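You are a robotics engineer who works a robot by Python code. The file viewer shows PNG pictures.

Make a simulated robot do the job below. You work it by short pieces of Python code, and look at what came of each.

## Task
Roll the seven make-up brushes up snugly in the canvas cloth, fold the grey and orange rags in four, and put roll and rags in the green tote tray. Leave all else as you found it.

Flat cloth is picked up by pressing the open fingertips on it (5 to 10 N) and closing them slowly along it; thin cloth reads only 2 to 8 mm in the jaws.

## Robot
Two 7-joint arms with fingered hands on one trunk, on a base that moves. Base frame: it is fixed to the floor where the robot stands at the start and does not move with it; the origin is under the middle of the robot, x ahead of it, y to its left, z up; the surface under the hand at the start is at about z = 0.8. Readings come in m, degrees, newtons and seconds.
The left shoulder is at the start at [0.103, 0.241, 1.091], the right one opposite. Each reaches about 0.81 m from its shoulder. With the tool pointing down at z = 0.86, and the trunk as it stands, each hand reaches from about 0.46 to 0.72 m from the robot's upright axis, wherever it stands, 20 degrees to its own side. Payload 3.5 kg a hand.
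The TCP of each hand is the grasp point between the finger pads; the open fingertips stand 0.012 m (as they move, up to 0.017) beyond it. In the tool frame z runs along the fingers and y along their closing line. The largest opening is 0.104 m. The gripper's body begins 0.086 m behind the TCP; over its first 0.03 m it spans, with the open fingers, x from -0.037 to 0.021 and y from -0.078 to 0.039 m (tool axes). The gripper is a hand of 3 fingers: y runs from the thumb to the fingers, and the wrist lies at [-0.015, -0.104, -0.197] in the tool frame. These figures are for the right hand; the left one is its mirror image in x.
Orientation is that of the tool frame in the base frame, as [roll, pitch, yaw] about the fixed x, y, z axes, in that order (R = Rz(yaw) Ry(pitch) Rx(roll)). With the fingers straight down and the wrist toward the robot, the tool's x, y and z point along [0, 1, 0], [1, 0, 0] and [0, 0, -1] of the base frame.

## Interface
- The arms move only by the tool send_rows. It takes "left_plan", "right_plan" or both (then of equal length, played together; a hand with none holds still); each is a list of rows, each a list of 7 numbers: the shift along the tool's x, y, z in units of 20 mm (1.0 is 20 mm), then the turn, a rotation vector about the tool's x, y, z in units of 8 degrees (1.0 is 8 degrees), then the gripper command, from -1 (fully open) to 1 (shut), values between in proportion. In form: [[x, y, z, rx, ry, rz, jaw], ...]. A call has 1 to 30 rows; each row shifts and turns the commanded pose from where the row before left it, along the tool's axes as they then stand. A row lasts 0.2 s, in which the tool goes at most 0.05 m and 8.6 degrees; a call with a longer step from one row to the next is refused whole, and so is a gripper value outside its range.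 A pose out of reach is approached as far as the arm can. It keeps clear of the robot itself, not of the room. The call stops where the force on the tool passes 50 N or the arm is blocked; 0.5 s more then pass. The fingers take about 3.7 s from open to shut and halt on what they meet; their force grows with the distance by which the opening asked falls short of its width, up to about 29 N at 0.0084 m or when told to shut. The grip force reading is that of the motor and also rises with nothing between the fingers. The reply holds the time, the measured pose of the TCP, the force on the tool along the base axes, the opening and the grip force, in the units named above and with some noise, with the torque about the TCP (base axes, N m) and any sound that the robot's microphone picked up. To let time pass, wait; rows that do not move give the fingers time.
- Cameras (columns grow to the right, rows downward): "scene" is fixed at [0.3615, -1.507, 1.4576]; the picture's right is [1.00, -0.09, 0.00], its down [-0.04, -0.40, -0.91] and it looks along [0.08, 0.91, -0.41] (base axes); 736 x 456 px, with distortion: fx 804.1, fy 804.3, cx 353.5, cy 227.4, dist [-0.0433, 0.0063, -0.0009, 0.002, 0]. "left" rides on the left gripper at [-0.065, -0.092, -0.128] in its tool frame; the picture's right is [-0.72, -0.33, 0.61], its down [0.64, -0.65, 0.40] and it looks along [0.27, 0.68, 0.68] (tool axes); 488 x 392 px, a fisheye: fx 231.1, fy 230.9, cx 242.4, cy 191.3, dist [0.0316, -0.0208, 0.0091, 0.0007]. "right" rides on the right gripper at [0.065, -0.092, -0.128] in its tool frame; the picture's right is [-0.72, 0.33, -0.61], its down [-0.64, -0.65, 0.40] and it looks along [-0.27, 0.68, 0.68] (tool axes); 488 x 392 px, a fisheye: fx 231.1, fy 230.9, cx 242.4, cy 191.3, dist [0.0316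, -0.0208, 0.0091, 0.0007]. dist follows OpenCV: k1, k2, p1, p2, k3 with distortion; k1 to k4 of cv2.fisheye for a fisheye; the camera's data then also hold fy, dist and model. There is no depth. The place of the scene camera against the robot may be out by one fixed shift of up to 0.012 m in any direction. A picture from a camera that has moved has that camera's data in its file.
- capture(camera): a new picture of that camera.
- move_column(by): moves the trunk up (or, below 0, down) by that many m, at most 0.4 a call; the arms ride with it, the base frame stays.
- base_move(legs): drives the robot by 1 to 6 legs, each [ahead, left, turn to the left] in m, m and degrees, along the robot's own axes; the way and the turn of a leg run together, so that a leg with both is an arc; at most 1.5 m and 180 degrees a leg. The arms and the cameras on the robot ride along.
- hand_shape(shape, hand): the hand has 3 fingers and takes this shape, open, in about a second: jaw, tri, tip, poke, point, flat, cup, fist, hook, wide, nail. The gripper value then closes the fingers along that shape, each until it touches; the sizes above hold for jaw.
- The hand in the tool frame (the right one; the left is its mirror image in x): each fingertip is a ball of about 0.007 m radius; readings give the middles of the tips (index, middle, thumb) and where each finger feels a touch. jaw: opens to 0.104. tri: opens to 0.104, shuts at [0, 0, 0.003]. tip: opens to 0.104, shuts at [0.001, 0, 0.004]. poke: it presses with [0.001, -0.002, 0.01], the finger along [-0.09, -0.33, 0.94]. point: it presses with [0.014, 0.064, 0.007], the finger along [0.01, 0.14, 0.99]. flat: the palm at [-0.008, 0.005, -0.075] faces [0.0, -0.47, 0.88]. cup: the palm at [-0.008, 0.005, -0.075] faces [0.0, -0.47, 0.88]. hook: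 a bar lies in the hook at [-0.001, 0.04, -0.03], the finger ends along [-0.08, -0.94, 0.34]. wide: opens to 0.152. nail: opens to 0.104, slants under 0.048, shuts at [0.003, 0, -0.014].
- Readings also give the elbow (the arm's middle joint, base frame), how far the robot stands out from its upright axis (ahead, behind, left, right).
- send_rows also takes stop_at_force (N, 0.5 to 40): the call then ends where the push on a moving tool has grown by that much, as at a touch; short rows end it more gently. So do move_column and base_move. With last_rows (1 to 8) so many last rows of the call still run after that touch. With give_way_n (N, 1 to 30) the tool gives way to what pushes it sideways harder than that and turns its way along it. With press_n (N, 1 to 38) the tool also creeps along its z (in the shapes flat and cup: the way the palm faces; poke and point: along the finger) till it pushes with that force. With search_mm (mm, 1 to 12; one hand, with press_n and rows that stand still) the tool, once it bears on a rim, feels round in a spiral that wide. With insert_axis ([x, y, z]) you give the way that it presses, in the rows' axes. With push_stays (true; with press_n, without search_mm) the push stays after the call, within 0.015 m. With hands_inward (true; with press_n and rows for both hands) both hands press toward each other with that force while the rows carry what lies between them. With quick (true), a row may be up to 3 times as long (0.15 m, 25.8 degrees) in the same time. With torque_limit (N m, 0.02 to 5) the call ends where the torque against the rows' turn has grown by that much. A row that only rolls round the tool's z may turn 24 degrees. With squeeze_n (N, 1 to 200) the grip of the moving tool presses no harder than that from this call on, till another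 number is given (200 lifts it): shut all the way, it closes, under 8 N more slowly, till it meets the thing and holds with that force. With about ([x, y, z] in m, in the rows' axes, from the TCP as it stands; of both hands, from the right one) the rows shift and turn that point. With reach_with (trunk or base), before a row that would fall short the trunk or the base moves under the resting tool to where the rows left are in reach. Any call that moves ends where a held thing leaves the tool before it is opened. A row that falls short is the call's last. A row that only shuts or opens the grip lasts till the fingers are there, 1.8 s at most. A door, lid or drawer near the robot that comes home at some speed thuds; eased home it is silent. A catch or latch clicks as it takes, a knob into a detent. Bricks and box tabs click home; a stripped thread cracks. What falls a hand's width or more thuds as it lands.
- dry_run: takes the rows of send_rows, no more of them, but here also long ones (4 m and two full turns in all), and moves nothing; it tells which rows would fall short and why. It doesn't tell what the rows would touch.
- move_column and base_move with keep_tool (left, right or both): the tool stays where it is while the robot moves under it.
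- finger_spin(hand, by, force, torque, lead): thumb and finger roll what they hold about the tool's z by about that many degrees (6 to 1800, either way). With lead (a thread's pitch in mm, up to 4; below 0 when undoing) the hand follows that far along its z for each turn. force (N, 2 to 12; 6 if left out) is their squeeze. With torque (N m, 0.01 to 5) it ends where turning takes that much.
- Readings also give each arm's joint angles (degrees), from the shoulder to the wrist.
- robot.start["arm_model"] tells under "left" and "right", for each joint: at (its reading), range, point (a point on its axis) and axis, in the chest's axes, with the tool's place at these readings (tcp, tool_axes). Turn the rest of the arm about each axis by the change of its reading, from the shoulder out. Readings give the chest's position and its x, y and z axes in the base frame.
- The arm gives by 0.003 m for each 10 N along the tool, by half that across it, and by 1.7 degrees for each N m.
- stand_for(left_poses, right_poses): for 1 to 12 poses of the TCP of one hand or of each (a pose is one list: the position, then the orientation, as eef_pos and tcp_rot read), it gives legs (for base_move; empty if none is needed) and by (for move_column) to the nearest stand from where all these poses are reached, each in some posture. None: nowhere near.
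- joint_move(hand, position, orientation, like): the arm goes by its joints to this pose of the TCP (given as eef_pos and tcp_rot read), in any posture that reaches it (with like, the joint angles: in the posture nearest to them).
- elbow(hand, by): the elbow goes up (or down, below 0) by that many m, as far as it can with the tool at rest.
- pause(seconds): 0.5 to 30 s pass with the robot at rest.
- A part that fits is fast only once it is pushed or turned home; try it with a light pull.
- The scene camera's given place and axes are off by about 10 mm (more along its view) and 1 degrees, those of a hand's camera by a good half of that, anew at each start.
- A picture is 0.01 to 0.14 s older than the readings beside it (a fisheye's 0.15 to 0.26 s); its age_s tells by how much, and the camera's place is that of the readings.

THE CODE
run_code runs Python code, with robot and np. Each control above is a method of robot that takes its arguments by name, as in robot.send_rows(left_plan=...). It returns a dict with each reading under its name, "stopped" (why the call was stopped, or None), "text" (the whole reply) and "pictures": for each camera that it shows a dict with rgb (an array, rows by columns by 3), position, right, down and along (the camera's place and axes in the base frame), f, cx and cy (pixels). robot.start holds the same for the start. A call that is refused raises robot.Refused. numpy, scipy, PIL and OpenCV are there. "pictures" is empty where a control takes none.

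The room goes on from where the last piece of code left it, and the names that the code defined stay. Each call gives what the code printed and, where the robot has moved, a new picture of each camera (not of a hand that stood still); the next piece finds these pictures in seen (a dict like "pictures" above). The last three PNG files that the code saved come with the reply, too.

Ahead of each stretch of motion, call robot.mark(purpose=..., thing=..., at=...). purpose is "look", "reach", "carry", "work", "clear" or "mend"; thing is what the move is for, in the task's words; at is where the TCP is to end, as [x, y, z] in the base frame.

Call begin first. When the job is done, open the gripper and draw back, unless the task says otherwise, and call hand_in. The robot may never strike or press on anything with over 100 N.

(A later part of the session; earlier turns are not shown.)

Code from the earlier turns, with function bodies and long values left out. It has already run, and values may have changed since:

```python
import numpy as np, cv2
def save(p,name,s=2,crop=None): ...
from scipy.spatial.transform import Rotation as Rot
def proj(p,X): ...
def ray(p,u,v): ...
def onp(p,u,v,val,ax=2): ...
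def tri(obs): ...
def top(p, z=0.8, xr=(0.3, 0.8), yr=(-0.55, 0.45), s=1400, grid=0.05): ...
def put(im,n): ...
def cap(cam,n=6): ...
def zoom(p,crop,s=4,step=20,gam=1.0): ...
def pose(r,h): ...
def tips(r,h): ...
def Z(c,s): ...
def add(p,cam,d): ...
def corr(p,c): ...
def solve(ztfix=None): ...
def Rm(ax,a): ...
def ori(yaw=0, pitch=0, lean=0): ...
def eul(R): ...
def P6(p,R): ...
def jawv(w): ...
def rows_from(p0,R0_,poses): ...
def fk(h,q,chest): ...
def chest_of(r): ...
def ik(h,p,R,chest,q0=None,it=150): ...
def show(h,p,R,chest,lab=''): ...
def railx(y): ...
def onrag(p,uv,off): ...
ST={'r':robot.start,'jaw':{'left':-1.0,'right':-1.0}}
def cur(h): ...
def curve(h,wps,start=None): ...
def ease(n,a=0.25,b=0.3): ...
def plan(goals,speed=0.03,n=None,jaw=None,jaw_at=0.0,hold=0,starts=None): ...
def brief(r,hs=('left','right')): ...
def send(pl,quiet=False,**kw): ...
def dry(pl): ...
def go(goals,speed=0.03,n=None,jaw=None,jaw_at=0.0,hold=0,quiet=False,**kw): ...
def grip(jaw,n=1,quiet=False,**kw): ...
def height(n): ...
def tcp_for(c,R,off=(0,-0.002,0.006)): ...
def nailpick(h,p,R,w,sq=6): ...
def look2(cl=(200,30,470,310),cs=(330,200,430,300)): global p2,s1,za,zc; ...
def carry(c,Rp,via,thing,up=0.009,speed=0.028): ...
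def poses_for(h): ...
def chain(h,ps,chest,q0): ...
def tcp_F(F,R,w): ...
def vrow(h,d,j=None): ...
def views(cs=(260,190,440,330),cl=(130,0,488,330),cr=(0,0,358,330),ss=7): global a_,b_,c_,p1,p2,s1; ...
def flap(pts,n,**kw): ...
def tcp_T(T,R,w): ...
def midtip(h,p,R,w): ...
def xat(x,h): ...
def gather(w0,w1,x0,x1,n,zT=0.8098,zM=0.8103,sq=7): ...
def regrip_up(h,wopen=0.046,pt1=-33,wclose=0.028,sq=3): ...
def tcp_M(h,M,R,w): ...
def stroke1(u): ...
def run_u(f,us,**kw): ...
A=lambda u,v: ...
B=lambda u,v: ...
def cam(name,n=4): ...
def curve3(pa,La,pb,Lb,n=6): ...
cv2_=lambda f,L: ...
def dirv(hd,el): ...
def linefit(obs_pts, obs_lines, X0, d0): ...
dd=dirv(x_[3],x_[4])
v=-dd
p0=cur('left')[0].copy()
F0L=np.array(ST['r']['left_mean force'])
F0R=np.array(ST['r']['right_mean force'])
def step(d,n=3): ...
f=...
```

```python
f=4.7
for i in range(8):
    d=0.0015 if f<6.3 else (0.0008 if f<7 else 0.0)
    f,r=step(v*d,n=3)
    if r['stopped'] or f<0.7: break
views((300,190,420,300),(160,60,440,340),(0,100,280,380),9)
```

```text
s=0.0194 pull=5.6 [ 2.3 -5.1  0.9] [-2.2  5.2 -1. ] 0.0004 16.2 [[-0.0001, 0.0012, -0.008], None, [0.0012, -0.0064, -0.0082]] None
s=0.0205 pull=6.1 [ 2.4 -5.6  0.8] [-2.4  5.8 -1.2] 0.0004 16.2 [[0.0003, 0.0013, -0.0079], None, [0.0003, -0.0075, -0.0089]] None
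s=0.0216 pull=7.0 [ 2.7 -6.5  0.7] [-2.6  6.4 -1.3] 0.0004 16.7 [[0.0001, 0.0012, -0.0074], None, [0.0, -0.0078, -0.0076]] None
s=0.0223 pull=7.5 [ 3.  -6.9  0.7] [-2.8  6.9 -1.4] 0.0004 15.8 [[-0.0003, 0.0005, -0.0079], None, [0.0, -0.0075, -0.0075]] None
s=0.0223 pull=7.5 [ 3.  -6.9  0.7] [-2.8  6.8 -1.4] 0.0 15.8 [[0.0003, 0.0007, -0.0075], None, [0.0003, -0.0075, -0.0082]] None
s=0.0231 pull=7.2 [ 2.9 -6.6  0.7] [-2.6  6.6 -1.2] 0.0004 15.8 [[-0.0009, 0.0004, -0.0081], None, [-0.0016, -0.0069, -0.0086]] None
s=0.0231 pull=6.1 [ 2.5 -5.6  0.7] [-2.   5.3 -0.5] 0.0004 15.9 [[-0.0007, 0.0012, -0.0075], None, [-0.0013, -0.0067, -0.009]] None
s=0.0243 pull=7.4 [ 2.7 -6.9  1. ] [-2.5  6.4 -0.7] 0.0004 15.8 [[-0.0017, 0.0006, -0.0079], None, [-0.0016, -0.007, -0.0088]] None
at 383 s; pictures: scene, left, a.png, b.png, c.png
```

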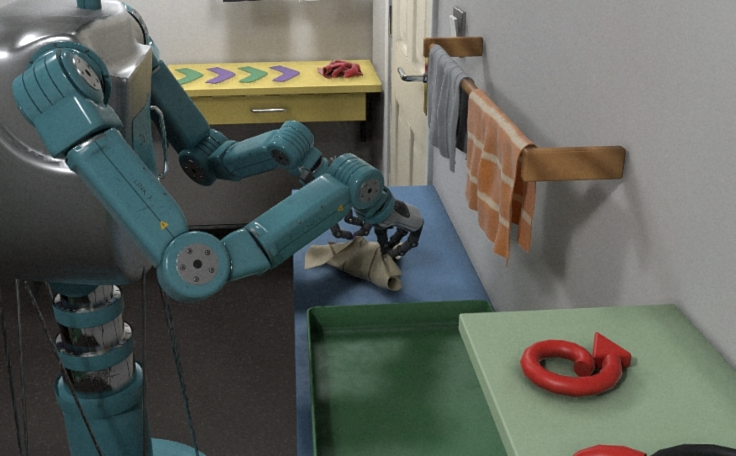

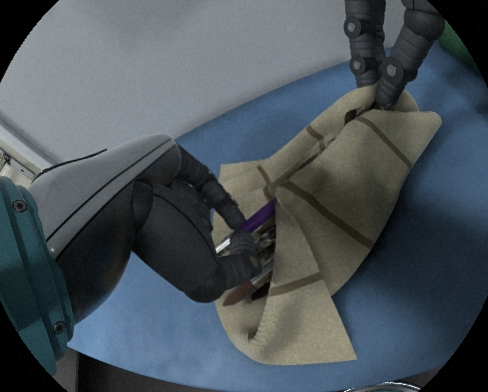

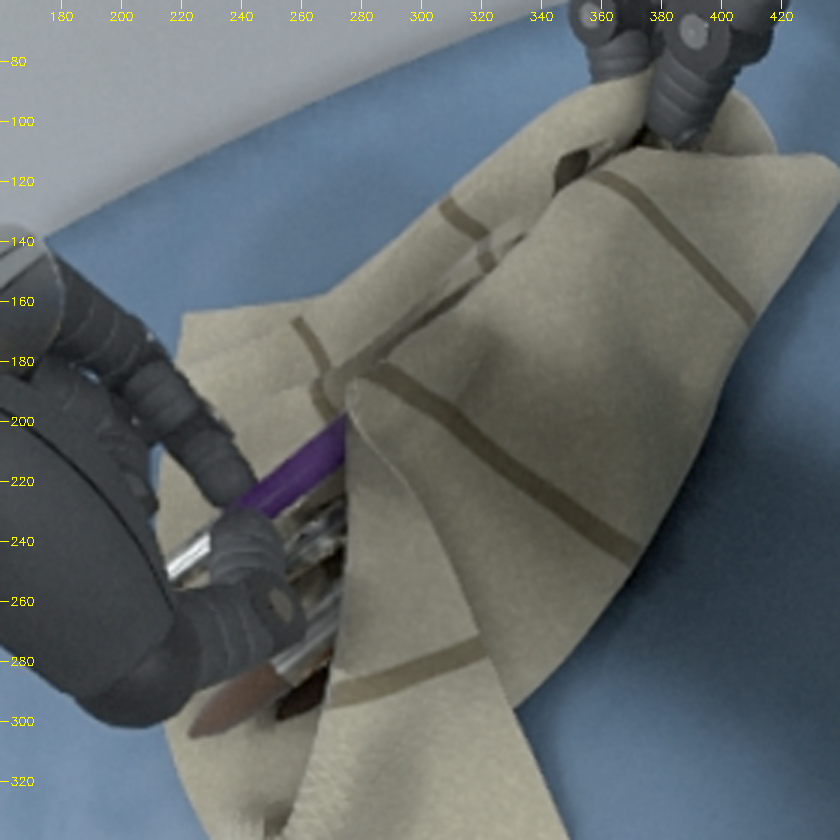

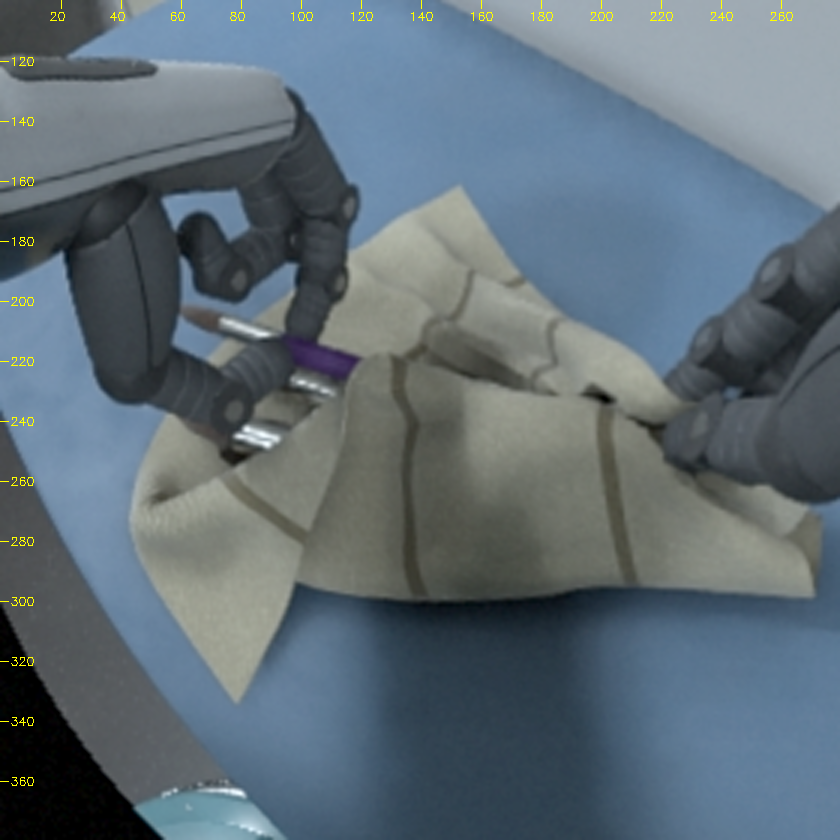

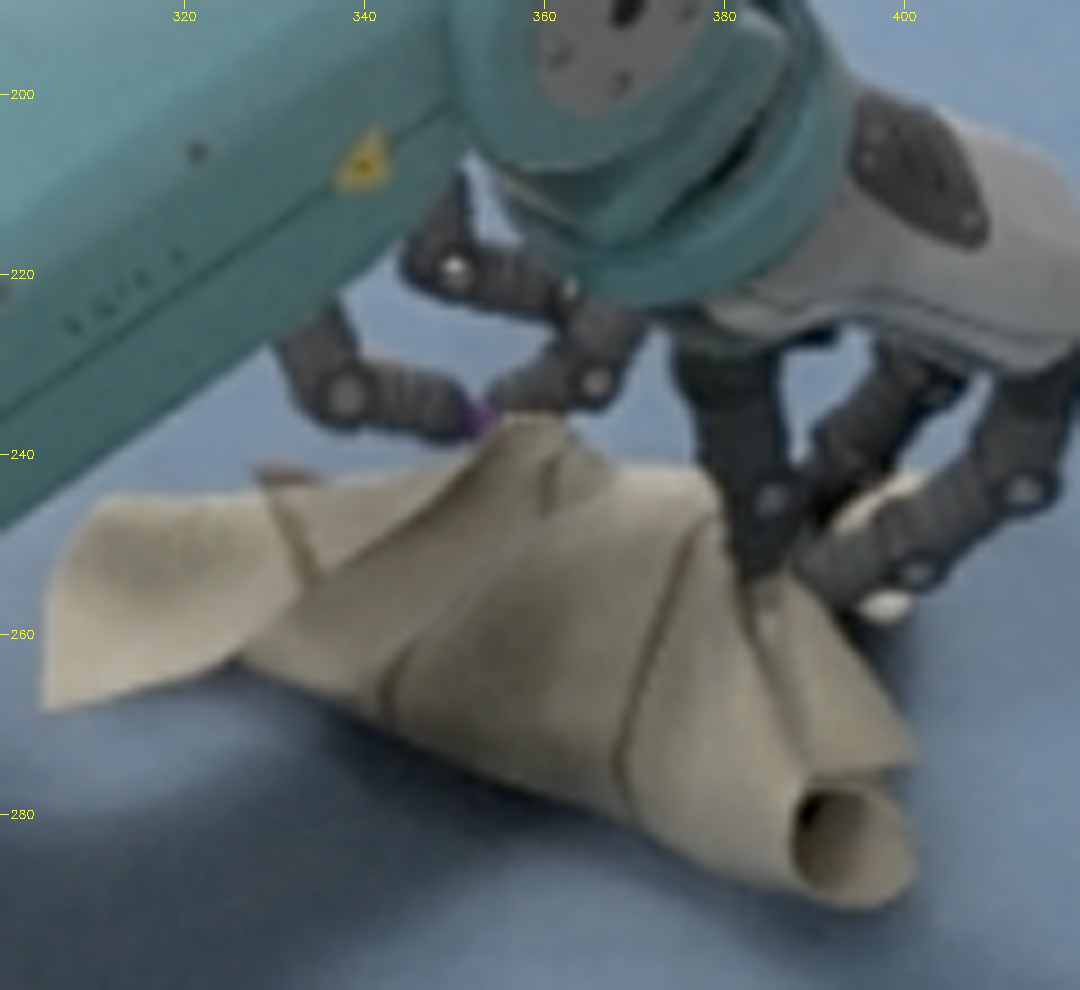

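```python
f=7.4
for i in range(10):
    d=0.0015 if f<6.5 else (0.0009 if f<7.7 else 0.0)
    f,r=step(v*d,n=3)
    if r['stopped'] or f<0.7: break
views((300,190,420,300),(160,60,440,340),(0,100,280,380),9)
```

```text
s=0.0252 pull=7.9 [ 2.9 -7.3  1.1] [-2.7  6.9 -0.8] 0.0004 16.1 [[-0.0005, 0.0005, -0.0081], None, [-0.0015, -0.0067, -0.0109]] None
s=0.0252 pull=7.8 [ 2.9 -7.3  1.1] [-2.7  6.9 -0.8] 0.0004 16.4 [[-0.001, 0.0013, -0.008], None, [-0.0011, -0.0074, -0.01]] None
s=0.0252 pull=7.8 [ 2.9 -7.3  1.1] [-2.7  6.9 -0.8] 0.0004 15.6 [[-0.0013, 0.0016, -0.0087], None, [-0.0012, -0.0073, -0.0094]] None
s=0.0252 pull=7.8 [ 2.8 -7.2  1. ] [-2.7  6.9 -0.8] 0.0004 16.0 [[-0.0006, 0.0007, -0.0084], None, [-0.0006, -0.0073, -0.0108]] None
s=0.0252 pull=7.8 [ 2.8 -7.2  1.1] [-2.7  6.9 -0.8] 0.0004 15.9 [[-0.001, 0.0008, -0.0081], None, [-0.0009, -0.0072, -0.0101]] None
s=0.0252 pull=7.8 [ 2.8 -7.3  1.1] [-2.7  6.9 -0.8] 0.0004 16.3 [[-0.0014, 0.0013, -0.0082], None, [-0.0004, -0.0069, -0.0098]] None
s=0.0252 pull=7.8 [ 2.8 -7.2  1.1] [-2.6  6.8 -0.8] 0.0 16.0 [[-0.001, 0.0005, -0.0079], None, [-0.0004, -0.007, -0.0103]] None
s=0.0253 pull=7.7 [ 2.7 -7.2  1.1] [-2.6  6.8 -0.7] 0.0 16.1 [[-0.0007, 0.0013, -0.0082], None, [-0.0016, -0.0066, -0.0099]] None
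s=0.0253 pull=7.7 [ 2.7 -7.2  1.1] [-2.6  6.8 -0.7] 0.0 15.9 [[-0.0014, 0.0005, -0.0077], None, [-0.0023, -0.0067, -0.0096]] None
s=0.0253 pull=7.7 [ 2.7 -7.2  1.1] [-2.6  6.8 -0.7] 0.0 15.8 [[-0.001, 0.0006, -0.0077], None, [-0.0022, -0.0077, -0.0099]] None
at 396 s; pictures: scene, a.png, b.png, c.png
```

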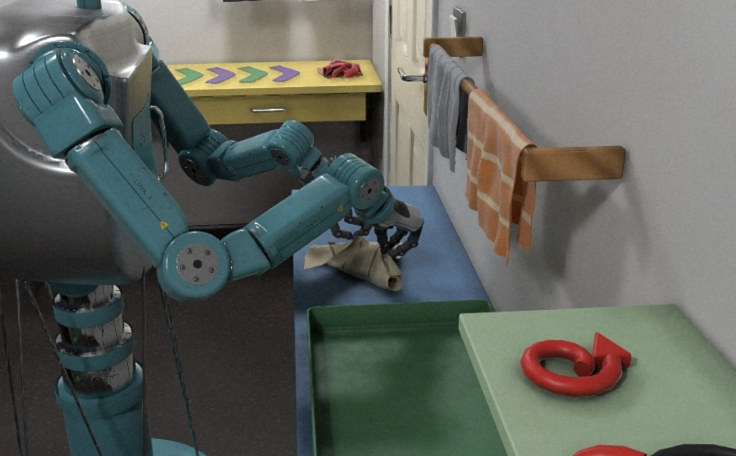

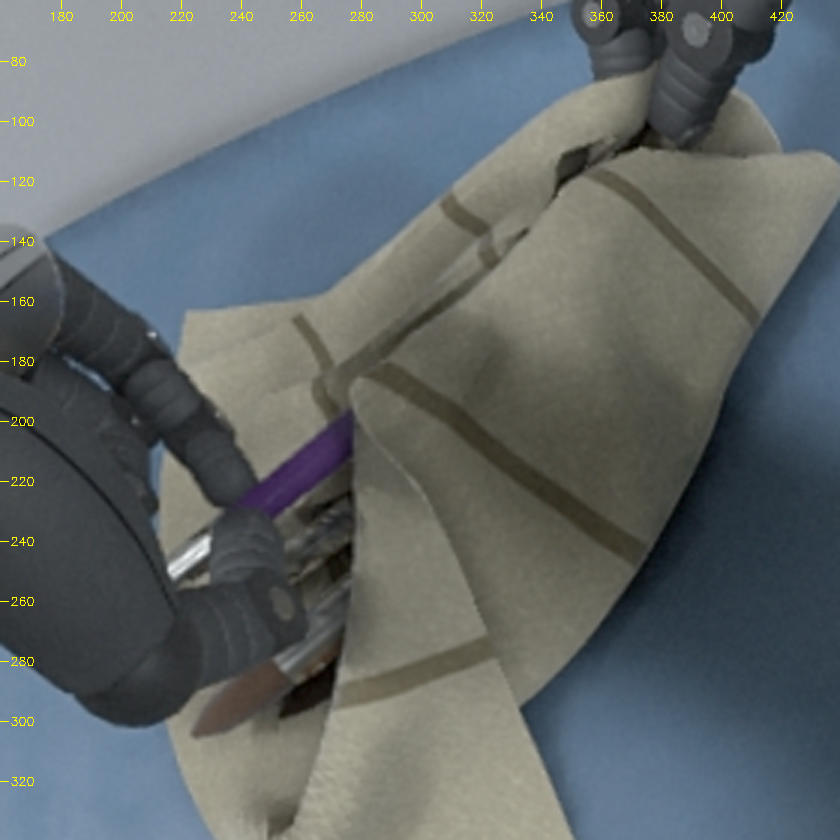

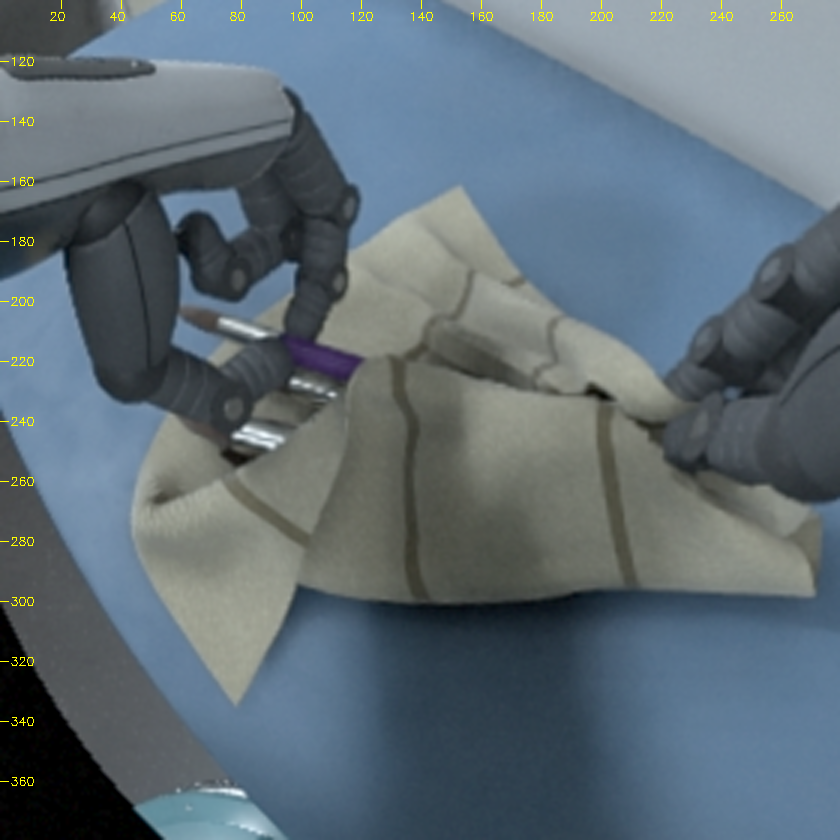

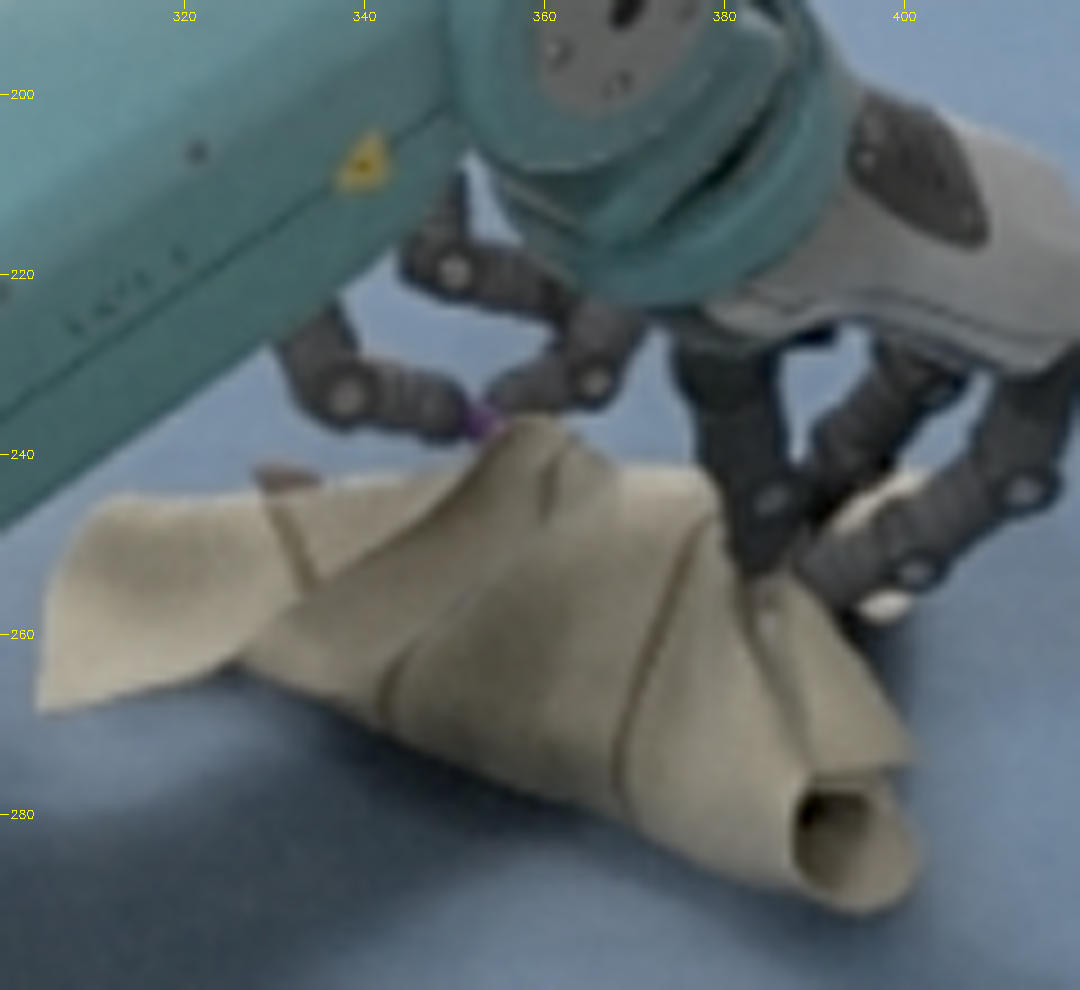

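```python
def pinL():
    p,R=cur('left');return p+R@np.array([0,-0.003,-0.008])
def pinR():
    p,R=cur('right');return p+R@np.array([0,0,0.004])
def twist(aL,aR,seq,hold=3):
    A,B=pinL(),pinR();u=(B-A)/np.linalg.norm(B-A)
    pl={}
    for h,C,a in (('left',A,aL),('right',B,aR)):
        p,R=cur(h);ps=[]
        for s in seq:
            Q=Rot.from_rotvec(u*np.radians(a*s)).as_matrix()
            ps.append((C+Q@(p-C),Q@R,1.0))
        ps+=[ps[-1]]*hold
        pl[h+'_plan']=rows_from(p,R,ps)
    return pl
def rep(r):
    fl=np.array(r.get('left_mean force',r['left_force']))-F0L
    fr=np.array(r.get('right_mean force',r['right_force']))-F0R
    print('L=%.4f'%np.linalg.norm(pinL()-pinR()),np.round(fl,1),np.round(fr,1),r['left_opening'],r['left_finger_force'],r.get('left_touch'),r.get('right_touch'),r['stopped'])
    return np.linalg.norm(fl)
seq=[0.5,1,1,0.5,0,-0.5,-1,-1,-0.5,0]
pl=twist(15,-15,seq)
print(dry(pl))
rep(ST['r'])
r=send(pl,quiet=True);rep(r)
views((300,190,420,300),(160,60,440,340),(0,100,280,380),9)
```

```text
13 rows: every row is in reach
left fingertips at the last pose, as now bent (base frame): [[0.515, -0.098, 0.839], [0.501, -0.081, 0.881], [0.498, -0.102, 0.84]]
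right fingertips at the last pose, as now bent (base frame): [[0.562, -0.221, 0.868], [0.564, -0.237, 0.86], [0.554, -0.229, 0.865]]
every row is in reach
left fingertips at the last pose, as now bent (base frame): [[0.515, -0.098, 0.839], [0.501, -0.081, 0.881], [0.498, -0.102, 0.84]]
right fingertips at the last pose, as now bent (base frame): [[0.562, -0.221, 0.868], [0.564, -0.237, 0.86], [0.554, -0.229, 0.865]]
L=0.1387 [ 2.7 -7.2  1.1] [-2.6  6.8 -0.7] 0.0 15.8 [[-0.001, 0.0006, -0.0077], None, [-0.0022, -0.0077, -0.0099]] None None
L=0.1386 [ 2.5 -5.7  1. ] [-2.2  6.2 -0.2] 0.0 16.4 [[-0.0007, 0.0002, -0.0079], None, [-0.0017, -0.0072, -0.0099]] None None
at 400 s; pictures: scene, a.png, b.png, c.png
```

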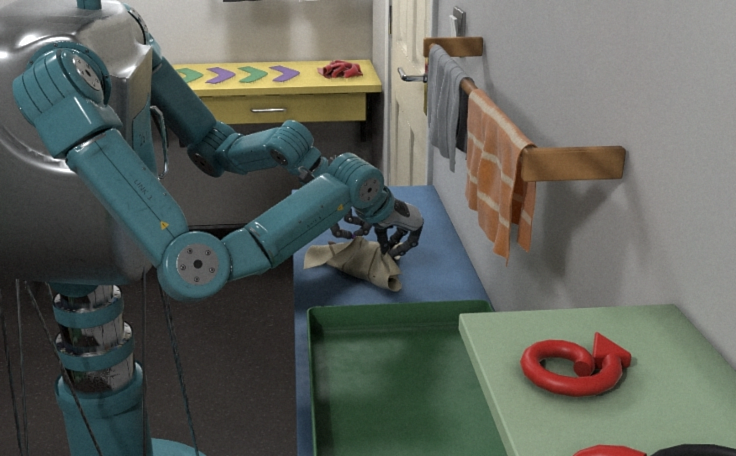

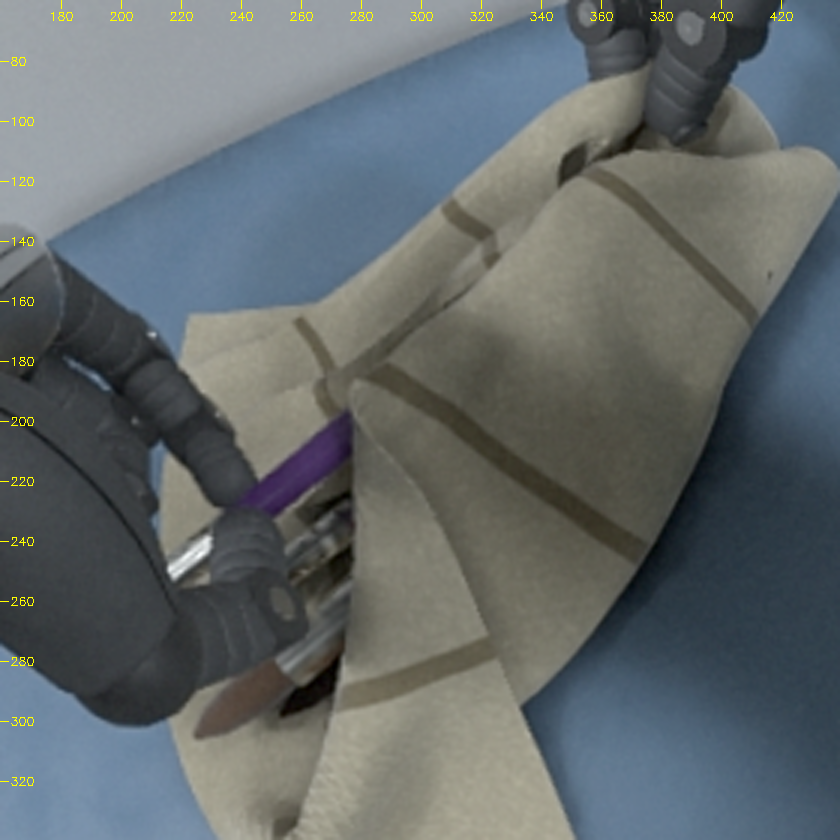

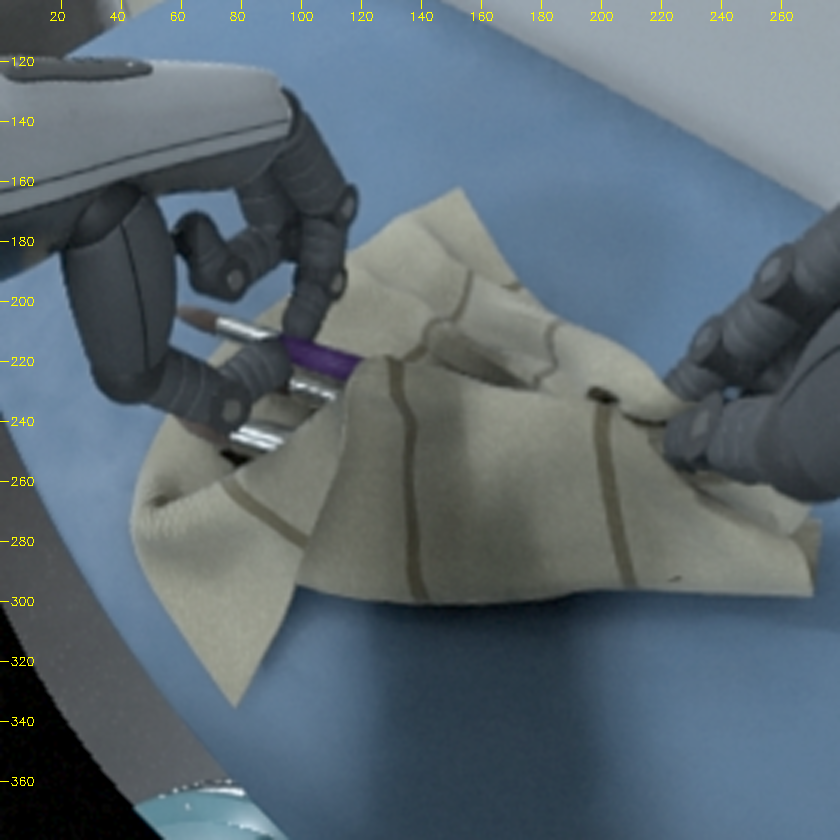

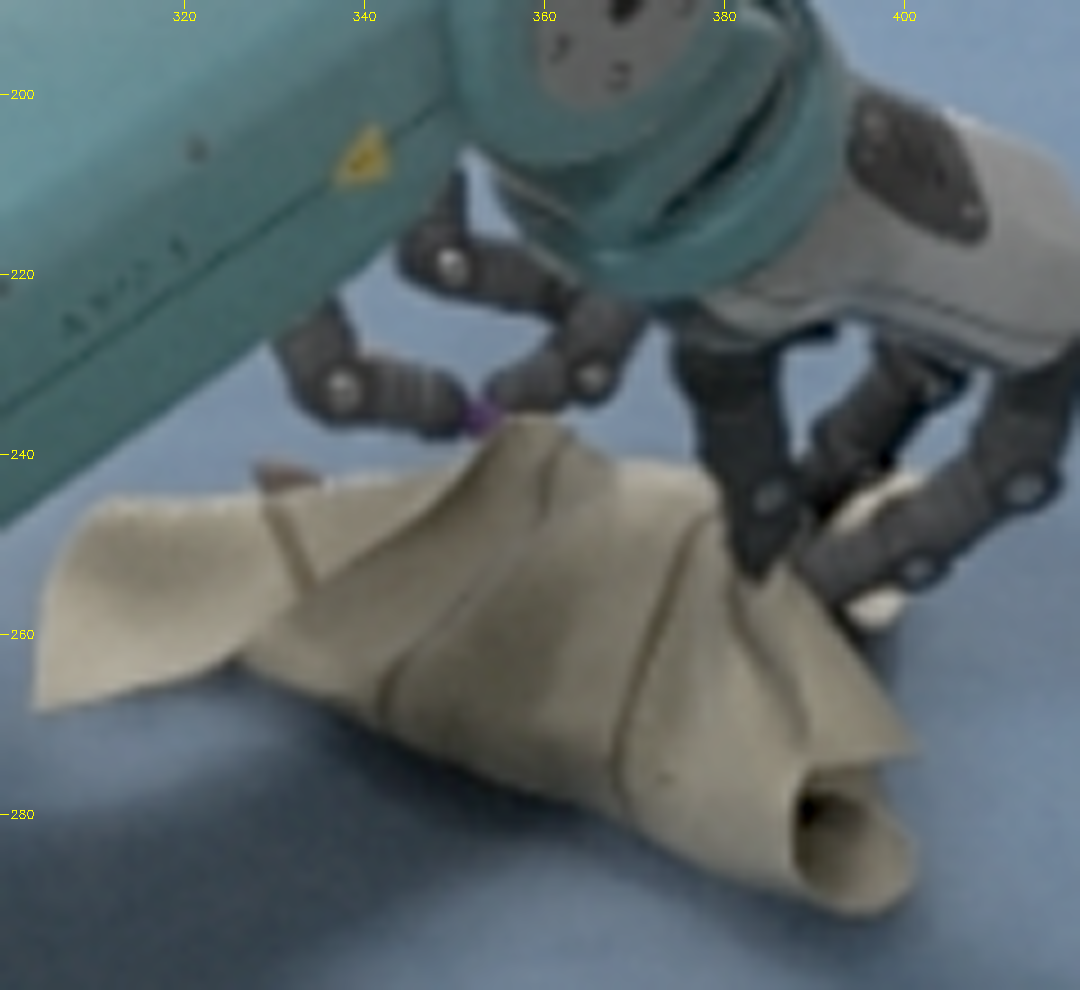

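```python
f=6.3
for i in range(4):
    A,B=pinL(),pinR();u=(B-A)/np.linalg.norm(B-A)
    d=float(np.clip((8.0-f)/0.65,0,3))*0.001
    pl=twist(15,-18,seq)
    pl['left_plan']=[vrow('left',-u*d)]+pl['left_plan'];pl['right_plan']=[[0,0,0,0,0,0,1.0]]+pl['right_plan']
    r=send(pl,quiet=True);f=rep(r)
    if r['stopped'] or f<2.5: break
views((300,190,420,300),(160,60,440,340),(0,100,280,380),9)
```

```text
Traceback (most recent call last):
  File "code128", line 7, in <module>
    r=send(pl,quiet=True);f=rep(r)
  File "code10", line 42, in send
    r=robot.send_rows(**{k:v[i:i+30] for k,v in pl.items()},**kw);ST['r']=r
Refused: row 2 steps farther than a row can; nothing moved
at 403 s; pictures: scene
```

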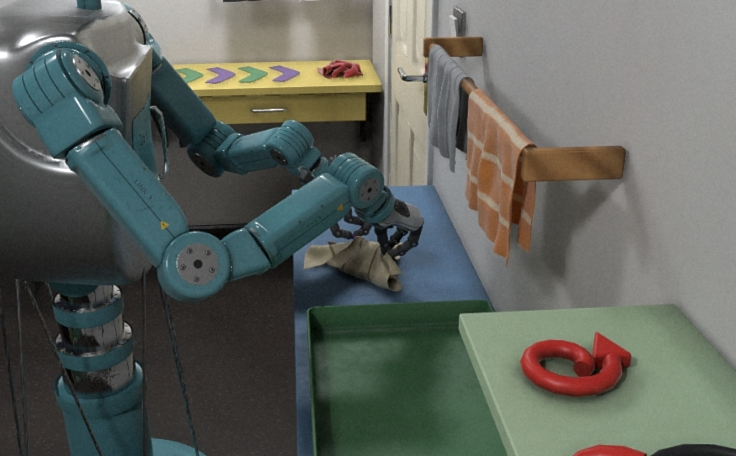

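```python
f=6.3
for i in range(4):
    A,B=pinL(),pinR();u=(B-A)/np.linalg.norm(B-A)
    d=float(np.clip((8.0-f)/0.65,0,3))*0.001
    pl=twist(16,-16,seq)
    pl['left_plan']=[vrow('left',-u*d)]+pl['left_plan'];pl['right_plan']=[[0,0,0,0,0,0,1.0]]+pl['right_plan']
    r=send(pl,quiet=True);f=rep(r)
    if r['stopped'] or f<2.5: break
views((300,190,420,300),(160,60,440,340),(0,100,280,380),9)
```

```text
L=0.1404 [ 2.8 -6.3  0.9] [-2.8  6.7 -0.5] 0.0004 16.0 [[-0.0012, 0.0007, -0.0095], None, [-0.0025, -0.0068, -0.011]] None None
L=0.1415 [ 3.  -7.3  1.3] [-2.   7.8 -0.7] 0.0004 15.7 [[-0.0009, 0.0003, -0.0089], None, [-0.0017, -0.0077, -0.0107]] None None
L=0.1417 [ 3.1 -6.8  1.4] [-2.6  7.2 -0.6] 0.0004 16.1 [[-0.0011, 0.0012, -0.0078], None, [-0.0026, -0.0072, -0.0103]] None None
L=0.1422 [ 3.  -7.3  1.1] [-3.1  7.8 -1.1] 0.0004 16.2 [[-0.0017, 0.0005, -0.0076], None, [-0.0019, -0.0063, -0.0093]] None None
at 418 s; pictures: scene, left, a.png, b.png, c.png
```

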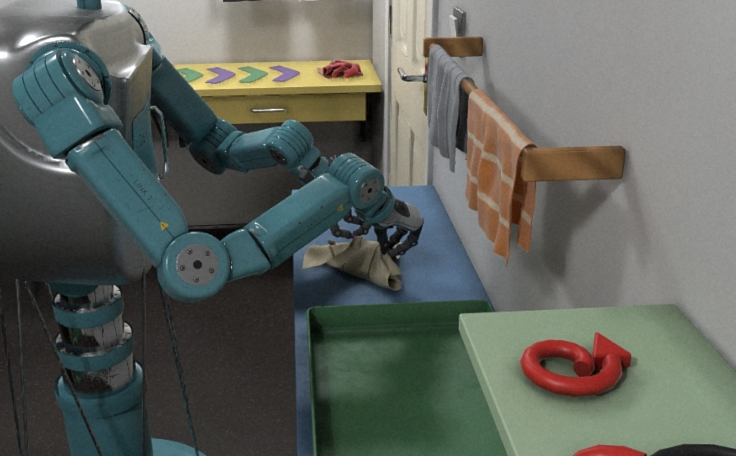

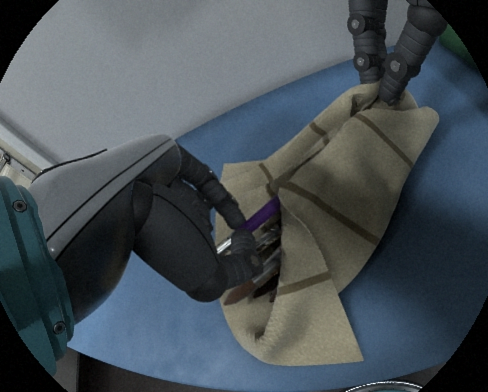

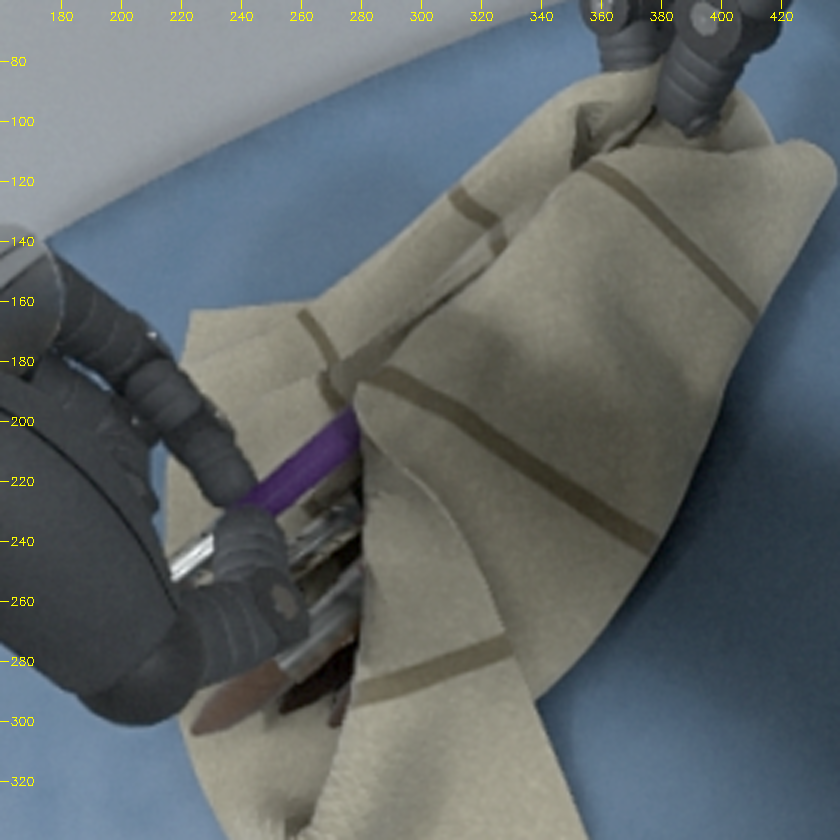

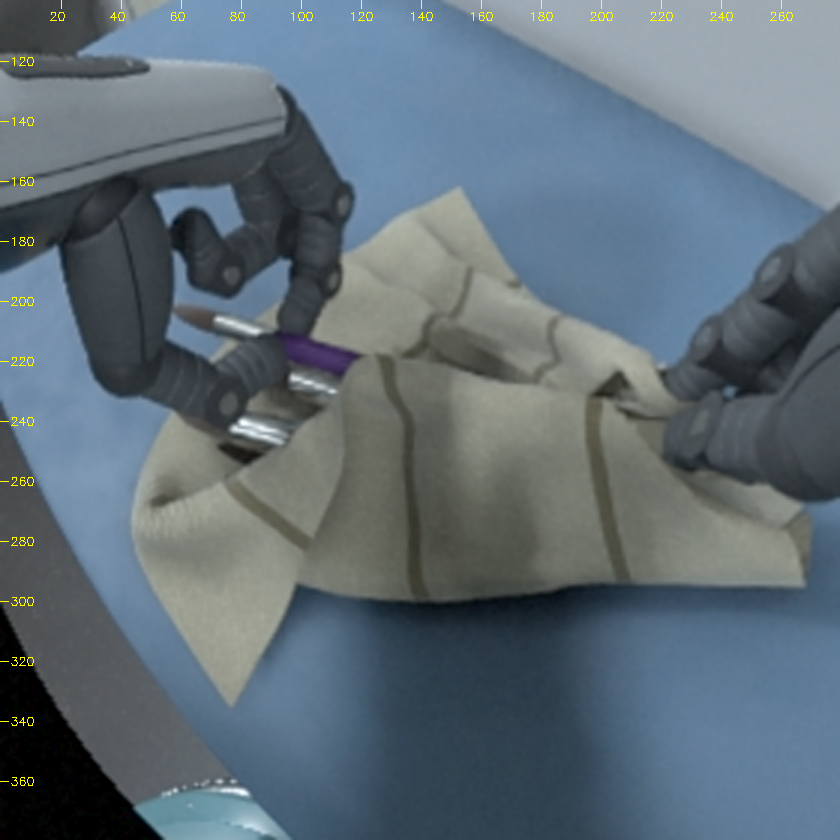

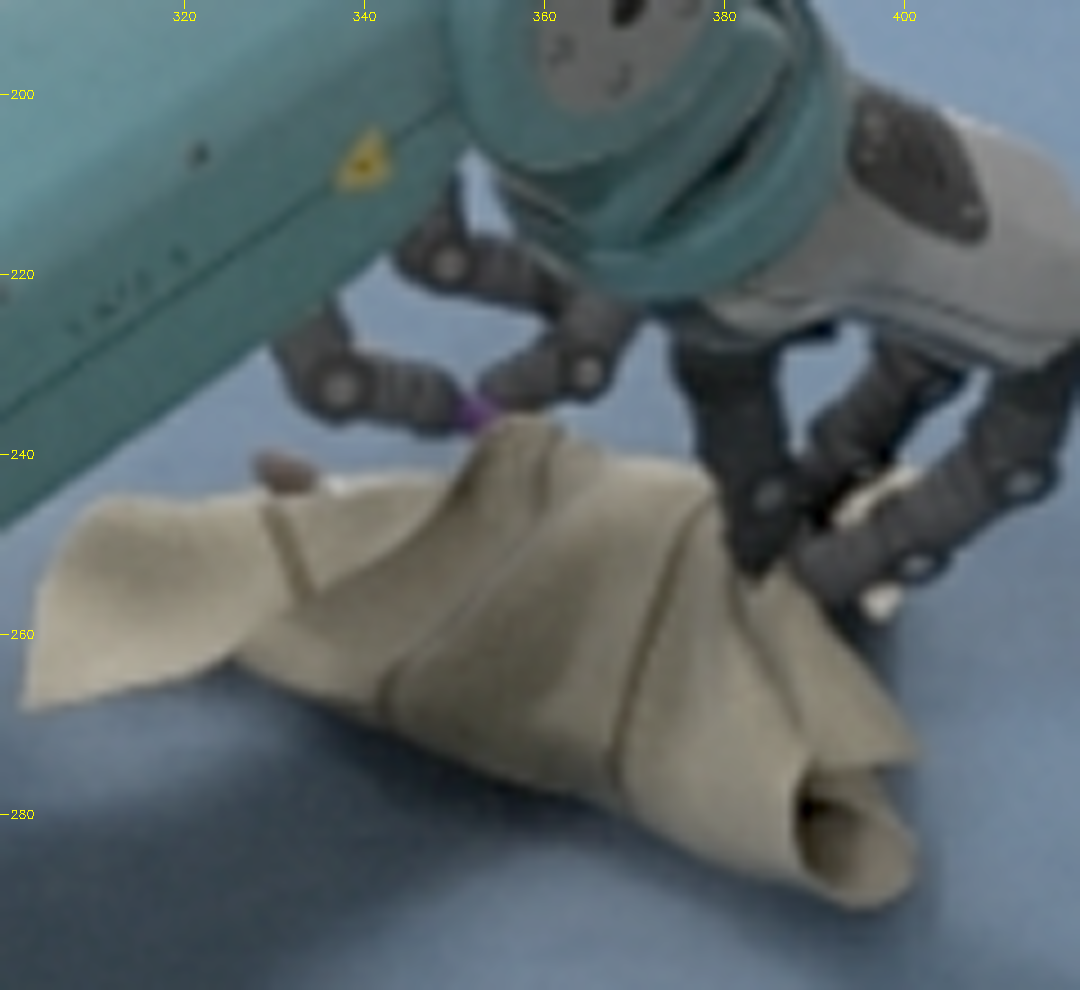

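```python
p2=cam('left',3);p1=cam('right',3)
put(zoom(p2,(300,60,420,180),8,gam=0.7),'a.png');put(zoom(p1,(150,180,270,300),8,gam=0.7),'b.png')
put(zoom(p1,(40,180,160,300),8,gam=0.7),'c.png')
```

```text
at 422 s; pictures: a.png, b.png, c.png
```

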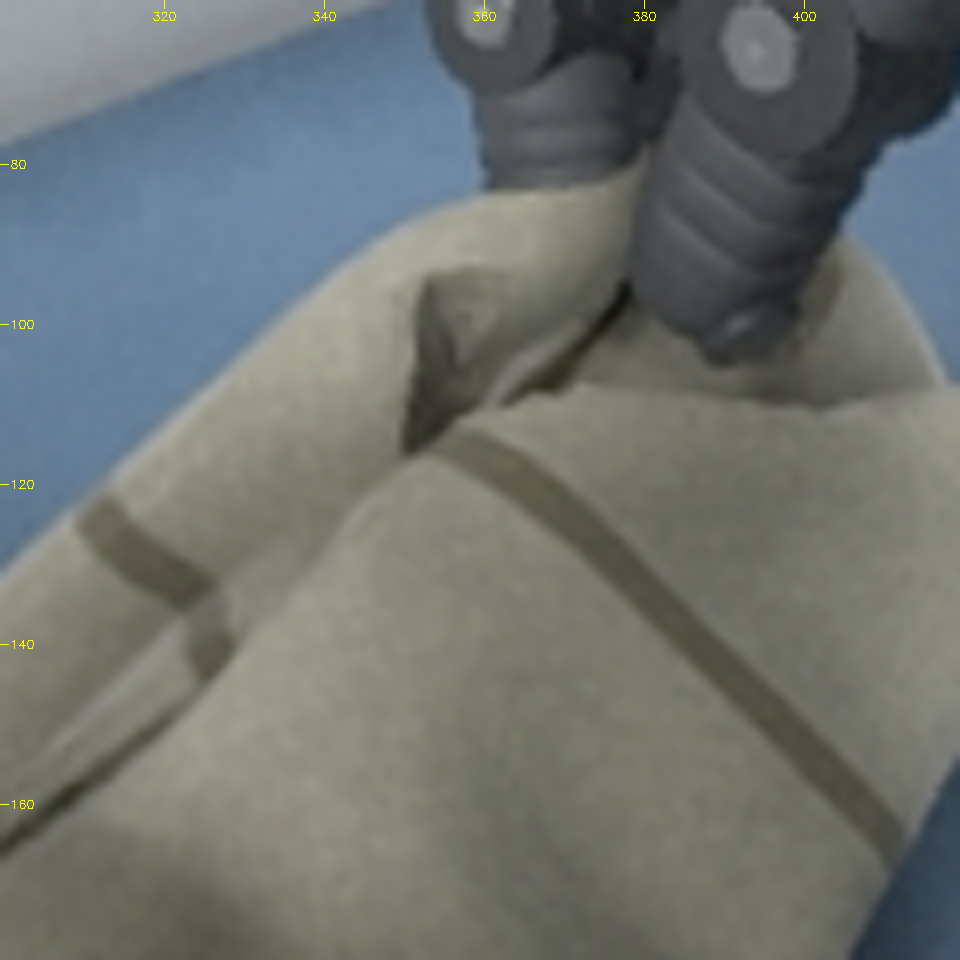

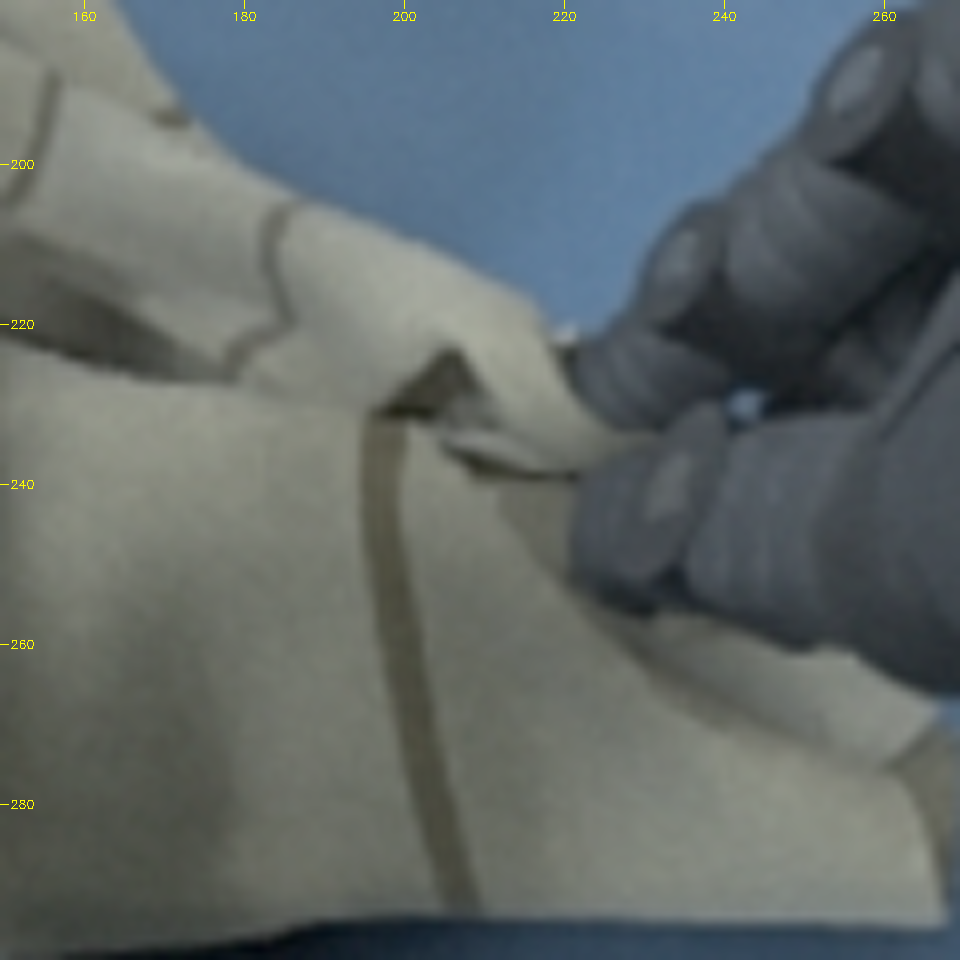

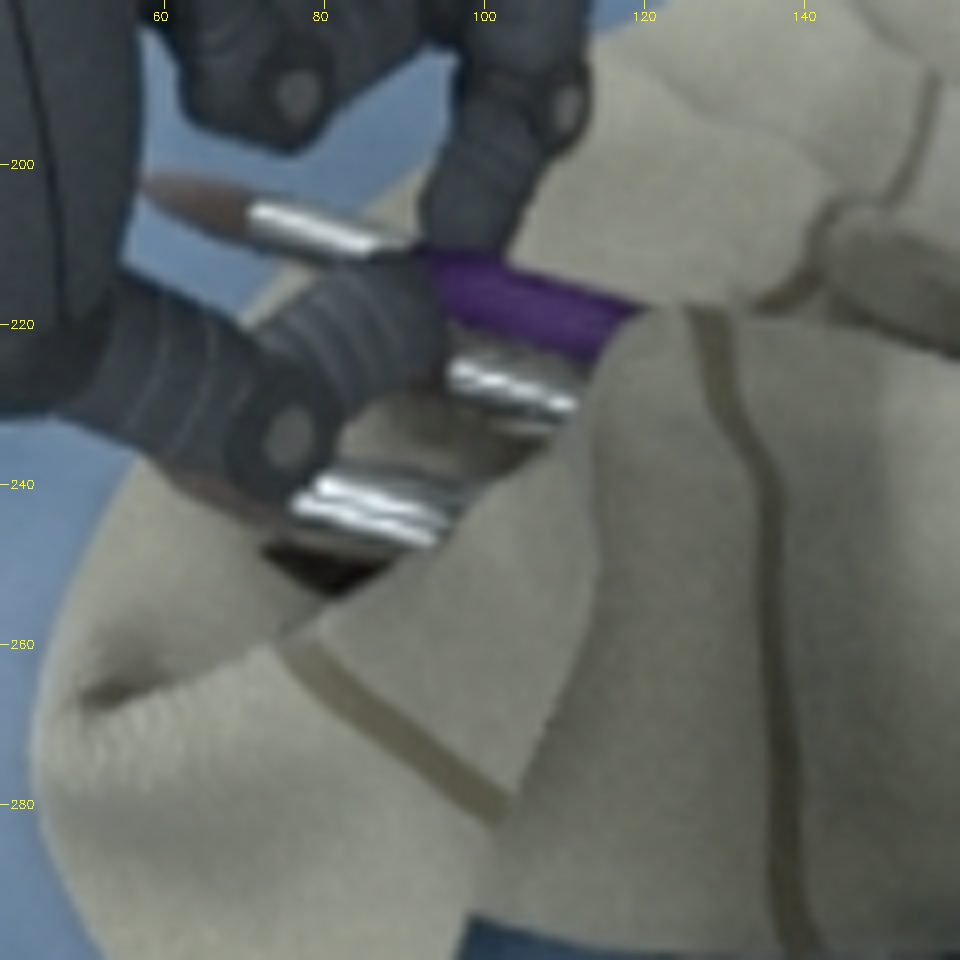

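```python
print('dimple',tri([(p2,351,114),(p1,198,230)]))
print('dimple top',tri([(p2,353,96),(p1,206,223.5)]))
print('flap stripe end',tri([(p2,356,114),(p1,197.5,231.5)]))
x,e=linefit([(p1,(93,213),0.0),(p1,(70.5,206),-0.028),(p1,(57,202.5),-0.052)],[(p1,(105,218)),(p1,(114,220.5)),(p2,(250,221)),(p2,(275,204)),(p2,(222,246))],pinL(),[-72,5])
print(x,e)
d_=dirv(x[3],x[4])
for s_ in [0,0.06,0.09,0.1,0.112,0.12]:
    X=x[:3]+s_*d_;print(s_,X,proj(p2,X),proj(p1,X))
print(pinL(),pinR());print(tips(ST['r'],'right'))
```

```text
dimple (array([ 0.5519, -0.1953,  0.8572]), [array([1.1, 0.6]), array([-0.1, -1. ])])
dimple top (array([ 0.5554, -0.2002,  0.868 ]), [array([0.9, 0.5]), array([-0.1, -0.8])])
flap stripe end (array([ 0.5489, -0.1972,  0.8592]), [array([-0., -0.]), array([0., 0.])])
[  0.5043  -0.103    0.8451 -68.3867   4.3185] [-0.8  0.6  1.2  0.9 -0.6 -1.   0.4  0.1 -1.6  1.1  0.5]
0 [ 0.5043 -0.103   0.8451] [242.1274 229.3549] [ 92.1805 213.5887]
0.06 [ 0.5264 -0.1586  0.8496] [315.2051 168.7895] [146.475 229.653]
0.09 [ 0.5374 -0.1864  0.8518] [349.6289 138.8133] [178.831  238.0718]
0.1 [ 0.5411 -0.1957  0.8526] [360.1992 129.3983] [190.2404 240.849 ]
0.112 [ 0.5455 -0.2068  0.8535] [372.176  118.6015] [204.2483 244.1263]
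0.12 [ 0.5484 -0.2142  0.8541] [379.7148 111.7323] [213.738  246.2649]
[ 0.5056 -0.0955  0.8345] [ 0.5586 -0.2241  0.864 ]
[[ 0.561  -0.2174  0.8679]
 [ 0.5629 -0.2342  0.8584]
 [ 0.5517 -0.2257  0.8646]]
at 422 s; pictures: none, as the robot has not moved
```

```python
r=send({'left_plan':[[0,0,0,0,0,0,1.0]]*3,'right_plan':[[0,0,0,0,0,0,1.0]]*3},quiet=True,squeeze_n=20);f=rep(r)
for i in range(8):
    A,B=pinL(),pinR();u=(B-A)/np.linalg.norm(B-A)
    if f>10.8: break
    r=send({'left_plan':[vrow('left',-u*0.0015)]+[[0,0,0,0,0,0,1.0]]*3},quiet=True);f=rep(r)
    if r['stopped'] or f<2.5: break
views((300,190,420,300),(160,60,440,340),(0,100,280,380),9)
```

```text
L=0.1418 [ 3.4 -7.5  1.2] [-3.2  8.1 -1.3] 0.0004 19.9 [[0.0005, 0.0011, -0.0083], None, [-0.0018, -0.007, -0.01]] None None
L=0.1425 [ 3.8 -8.9  1.1] [-3.9  9.6 -1.9] 0.0004 19.7 [[-0.0008, 0.0008, -0.0075], None, [-0.0016, -0.0067, -0.0101]] None None
L=0.1427 [ 3.8 -9.5  1.1] [-4. 10. -2.] 0.0004 19.9 [[-0.0011, 0.0006, -0.0086], None, [-0.0019, -0.0067, -0.01]] None None
L=0.1433 [  4.1 -10.7   1.4] [-4.3 10.9 -2. ] 0.0004 19.8 [[-0.0018, 0.0012, -0.0075], None, [-0.0021, -0.0067, -0.0097]] None None
at 429 s; pictures: scene, a.png, b.png, c.png
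```

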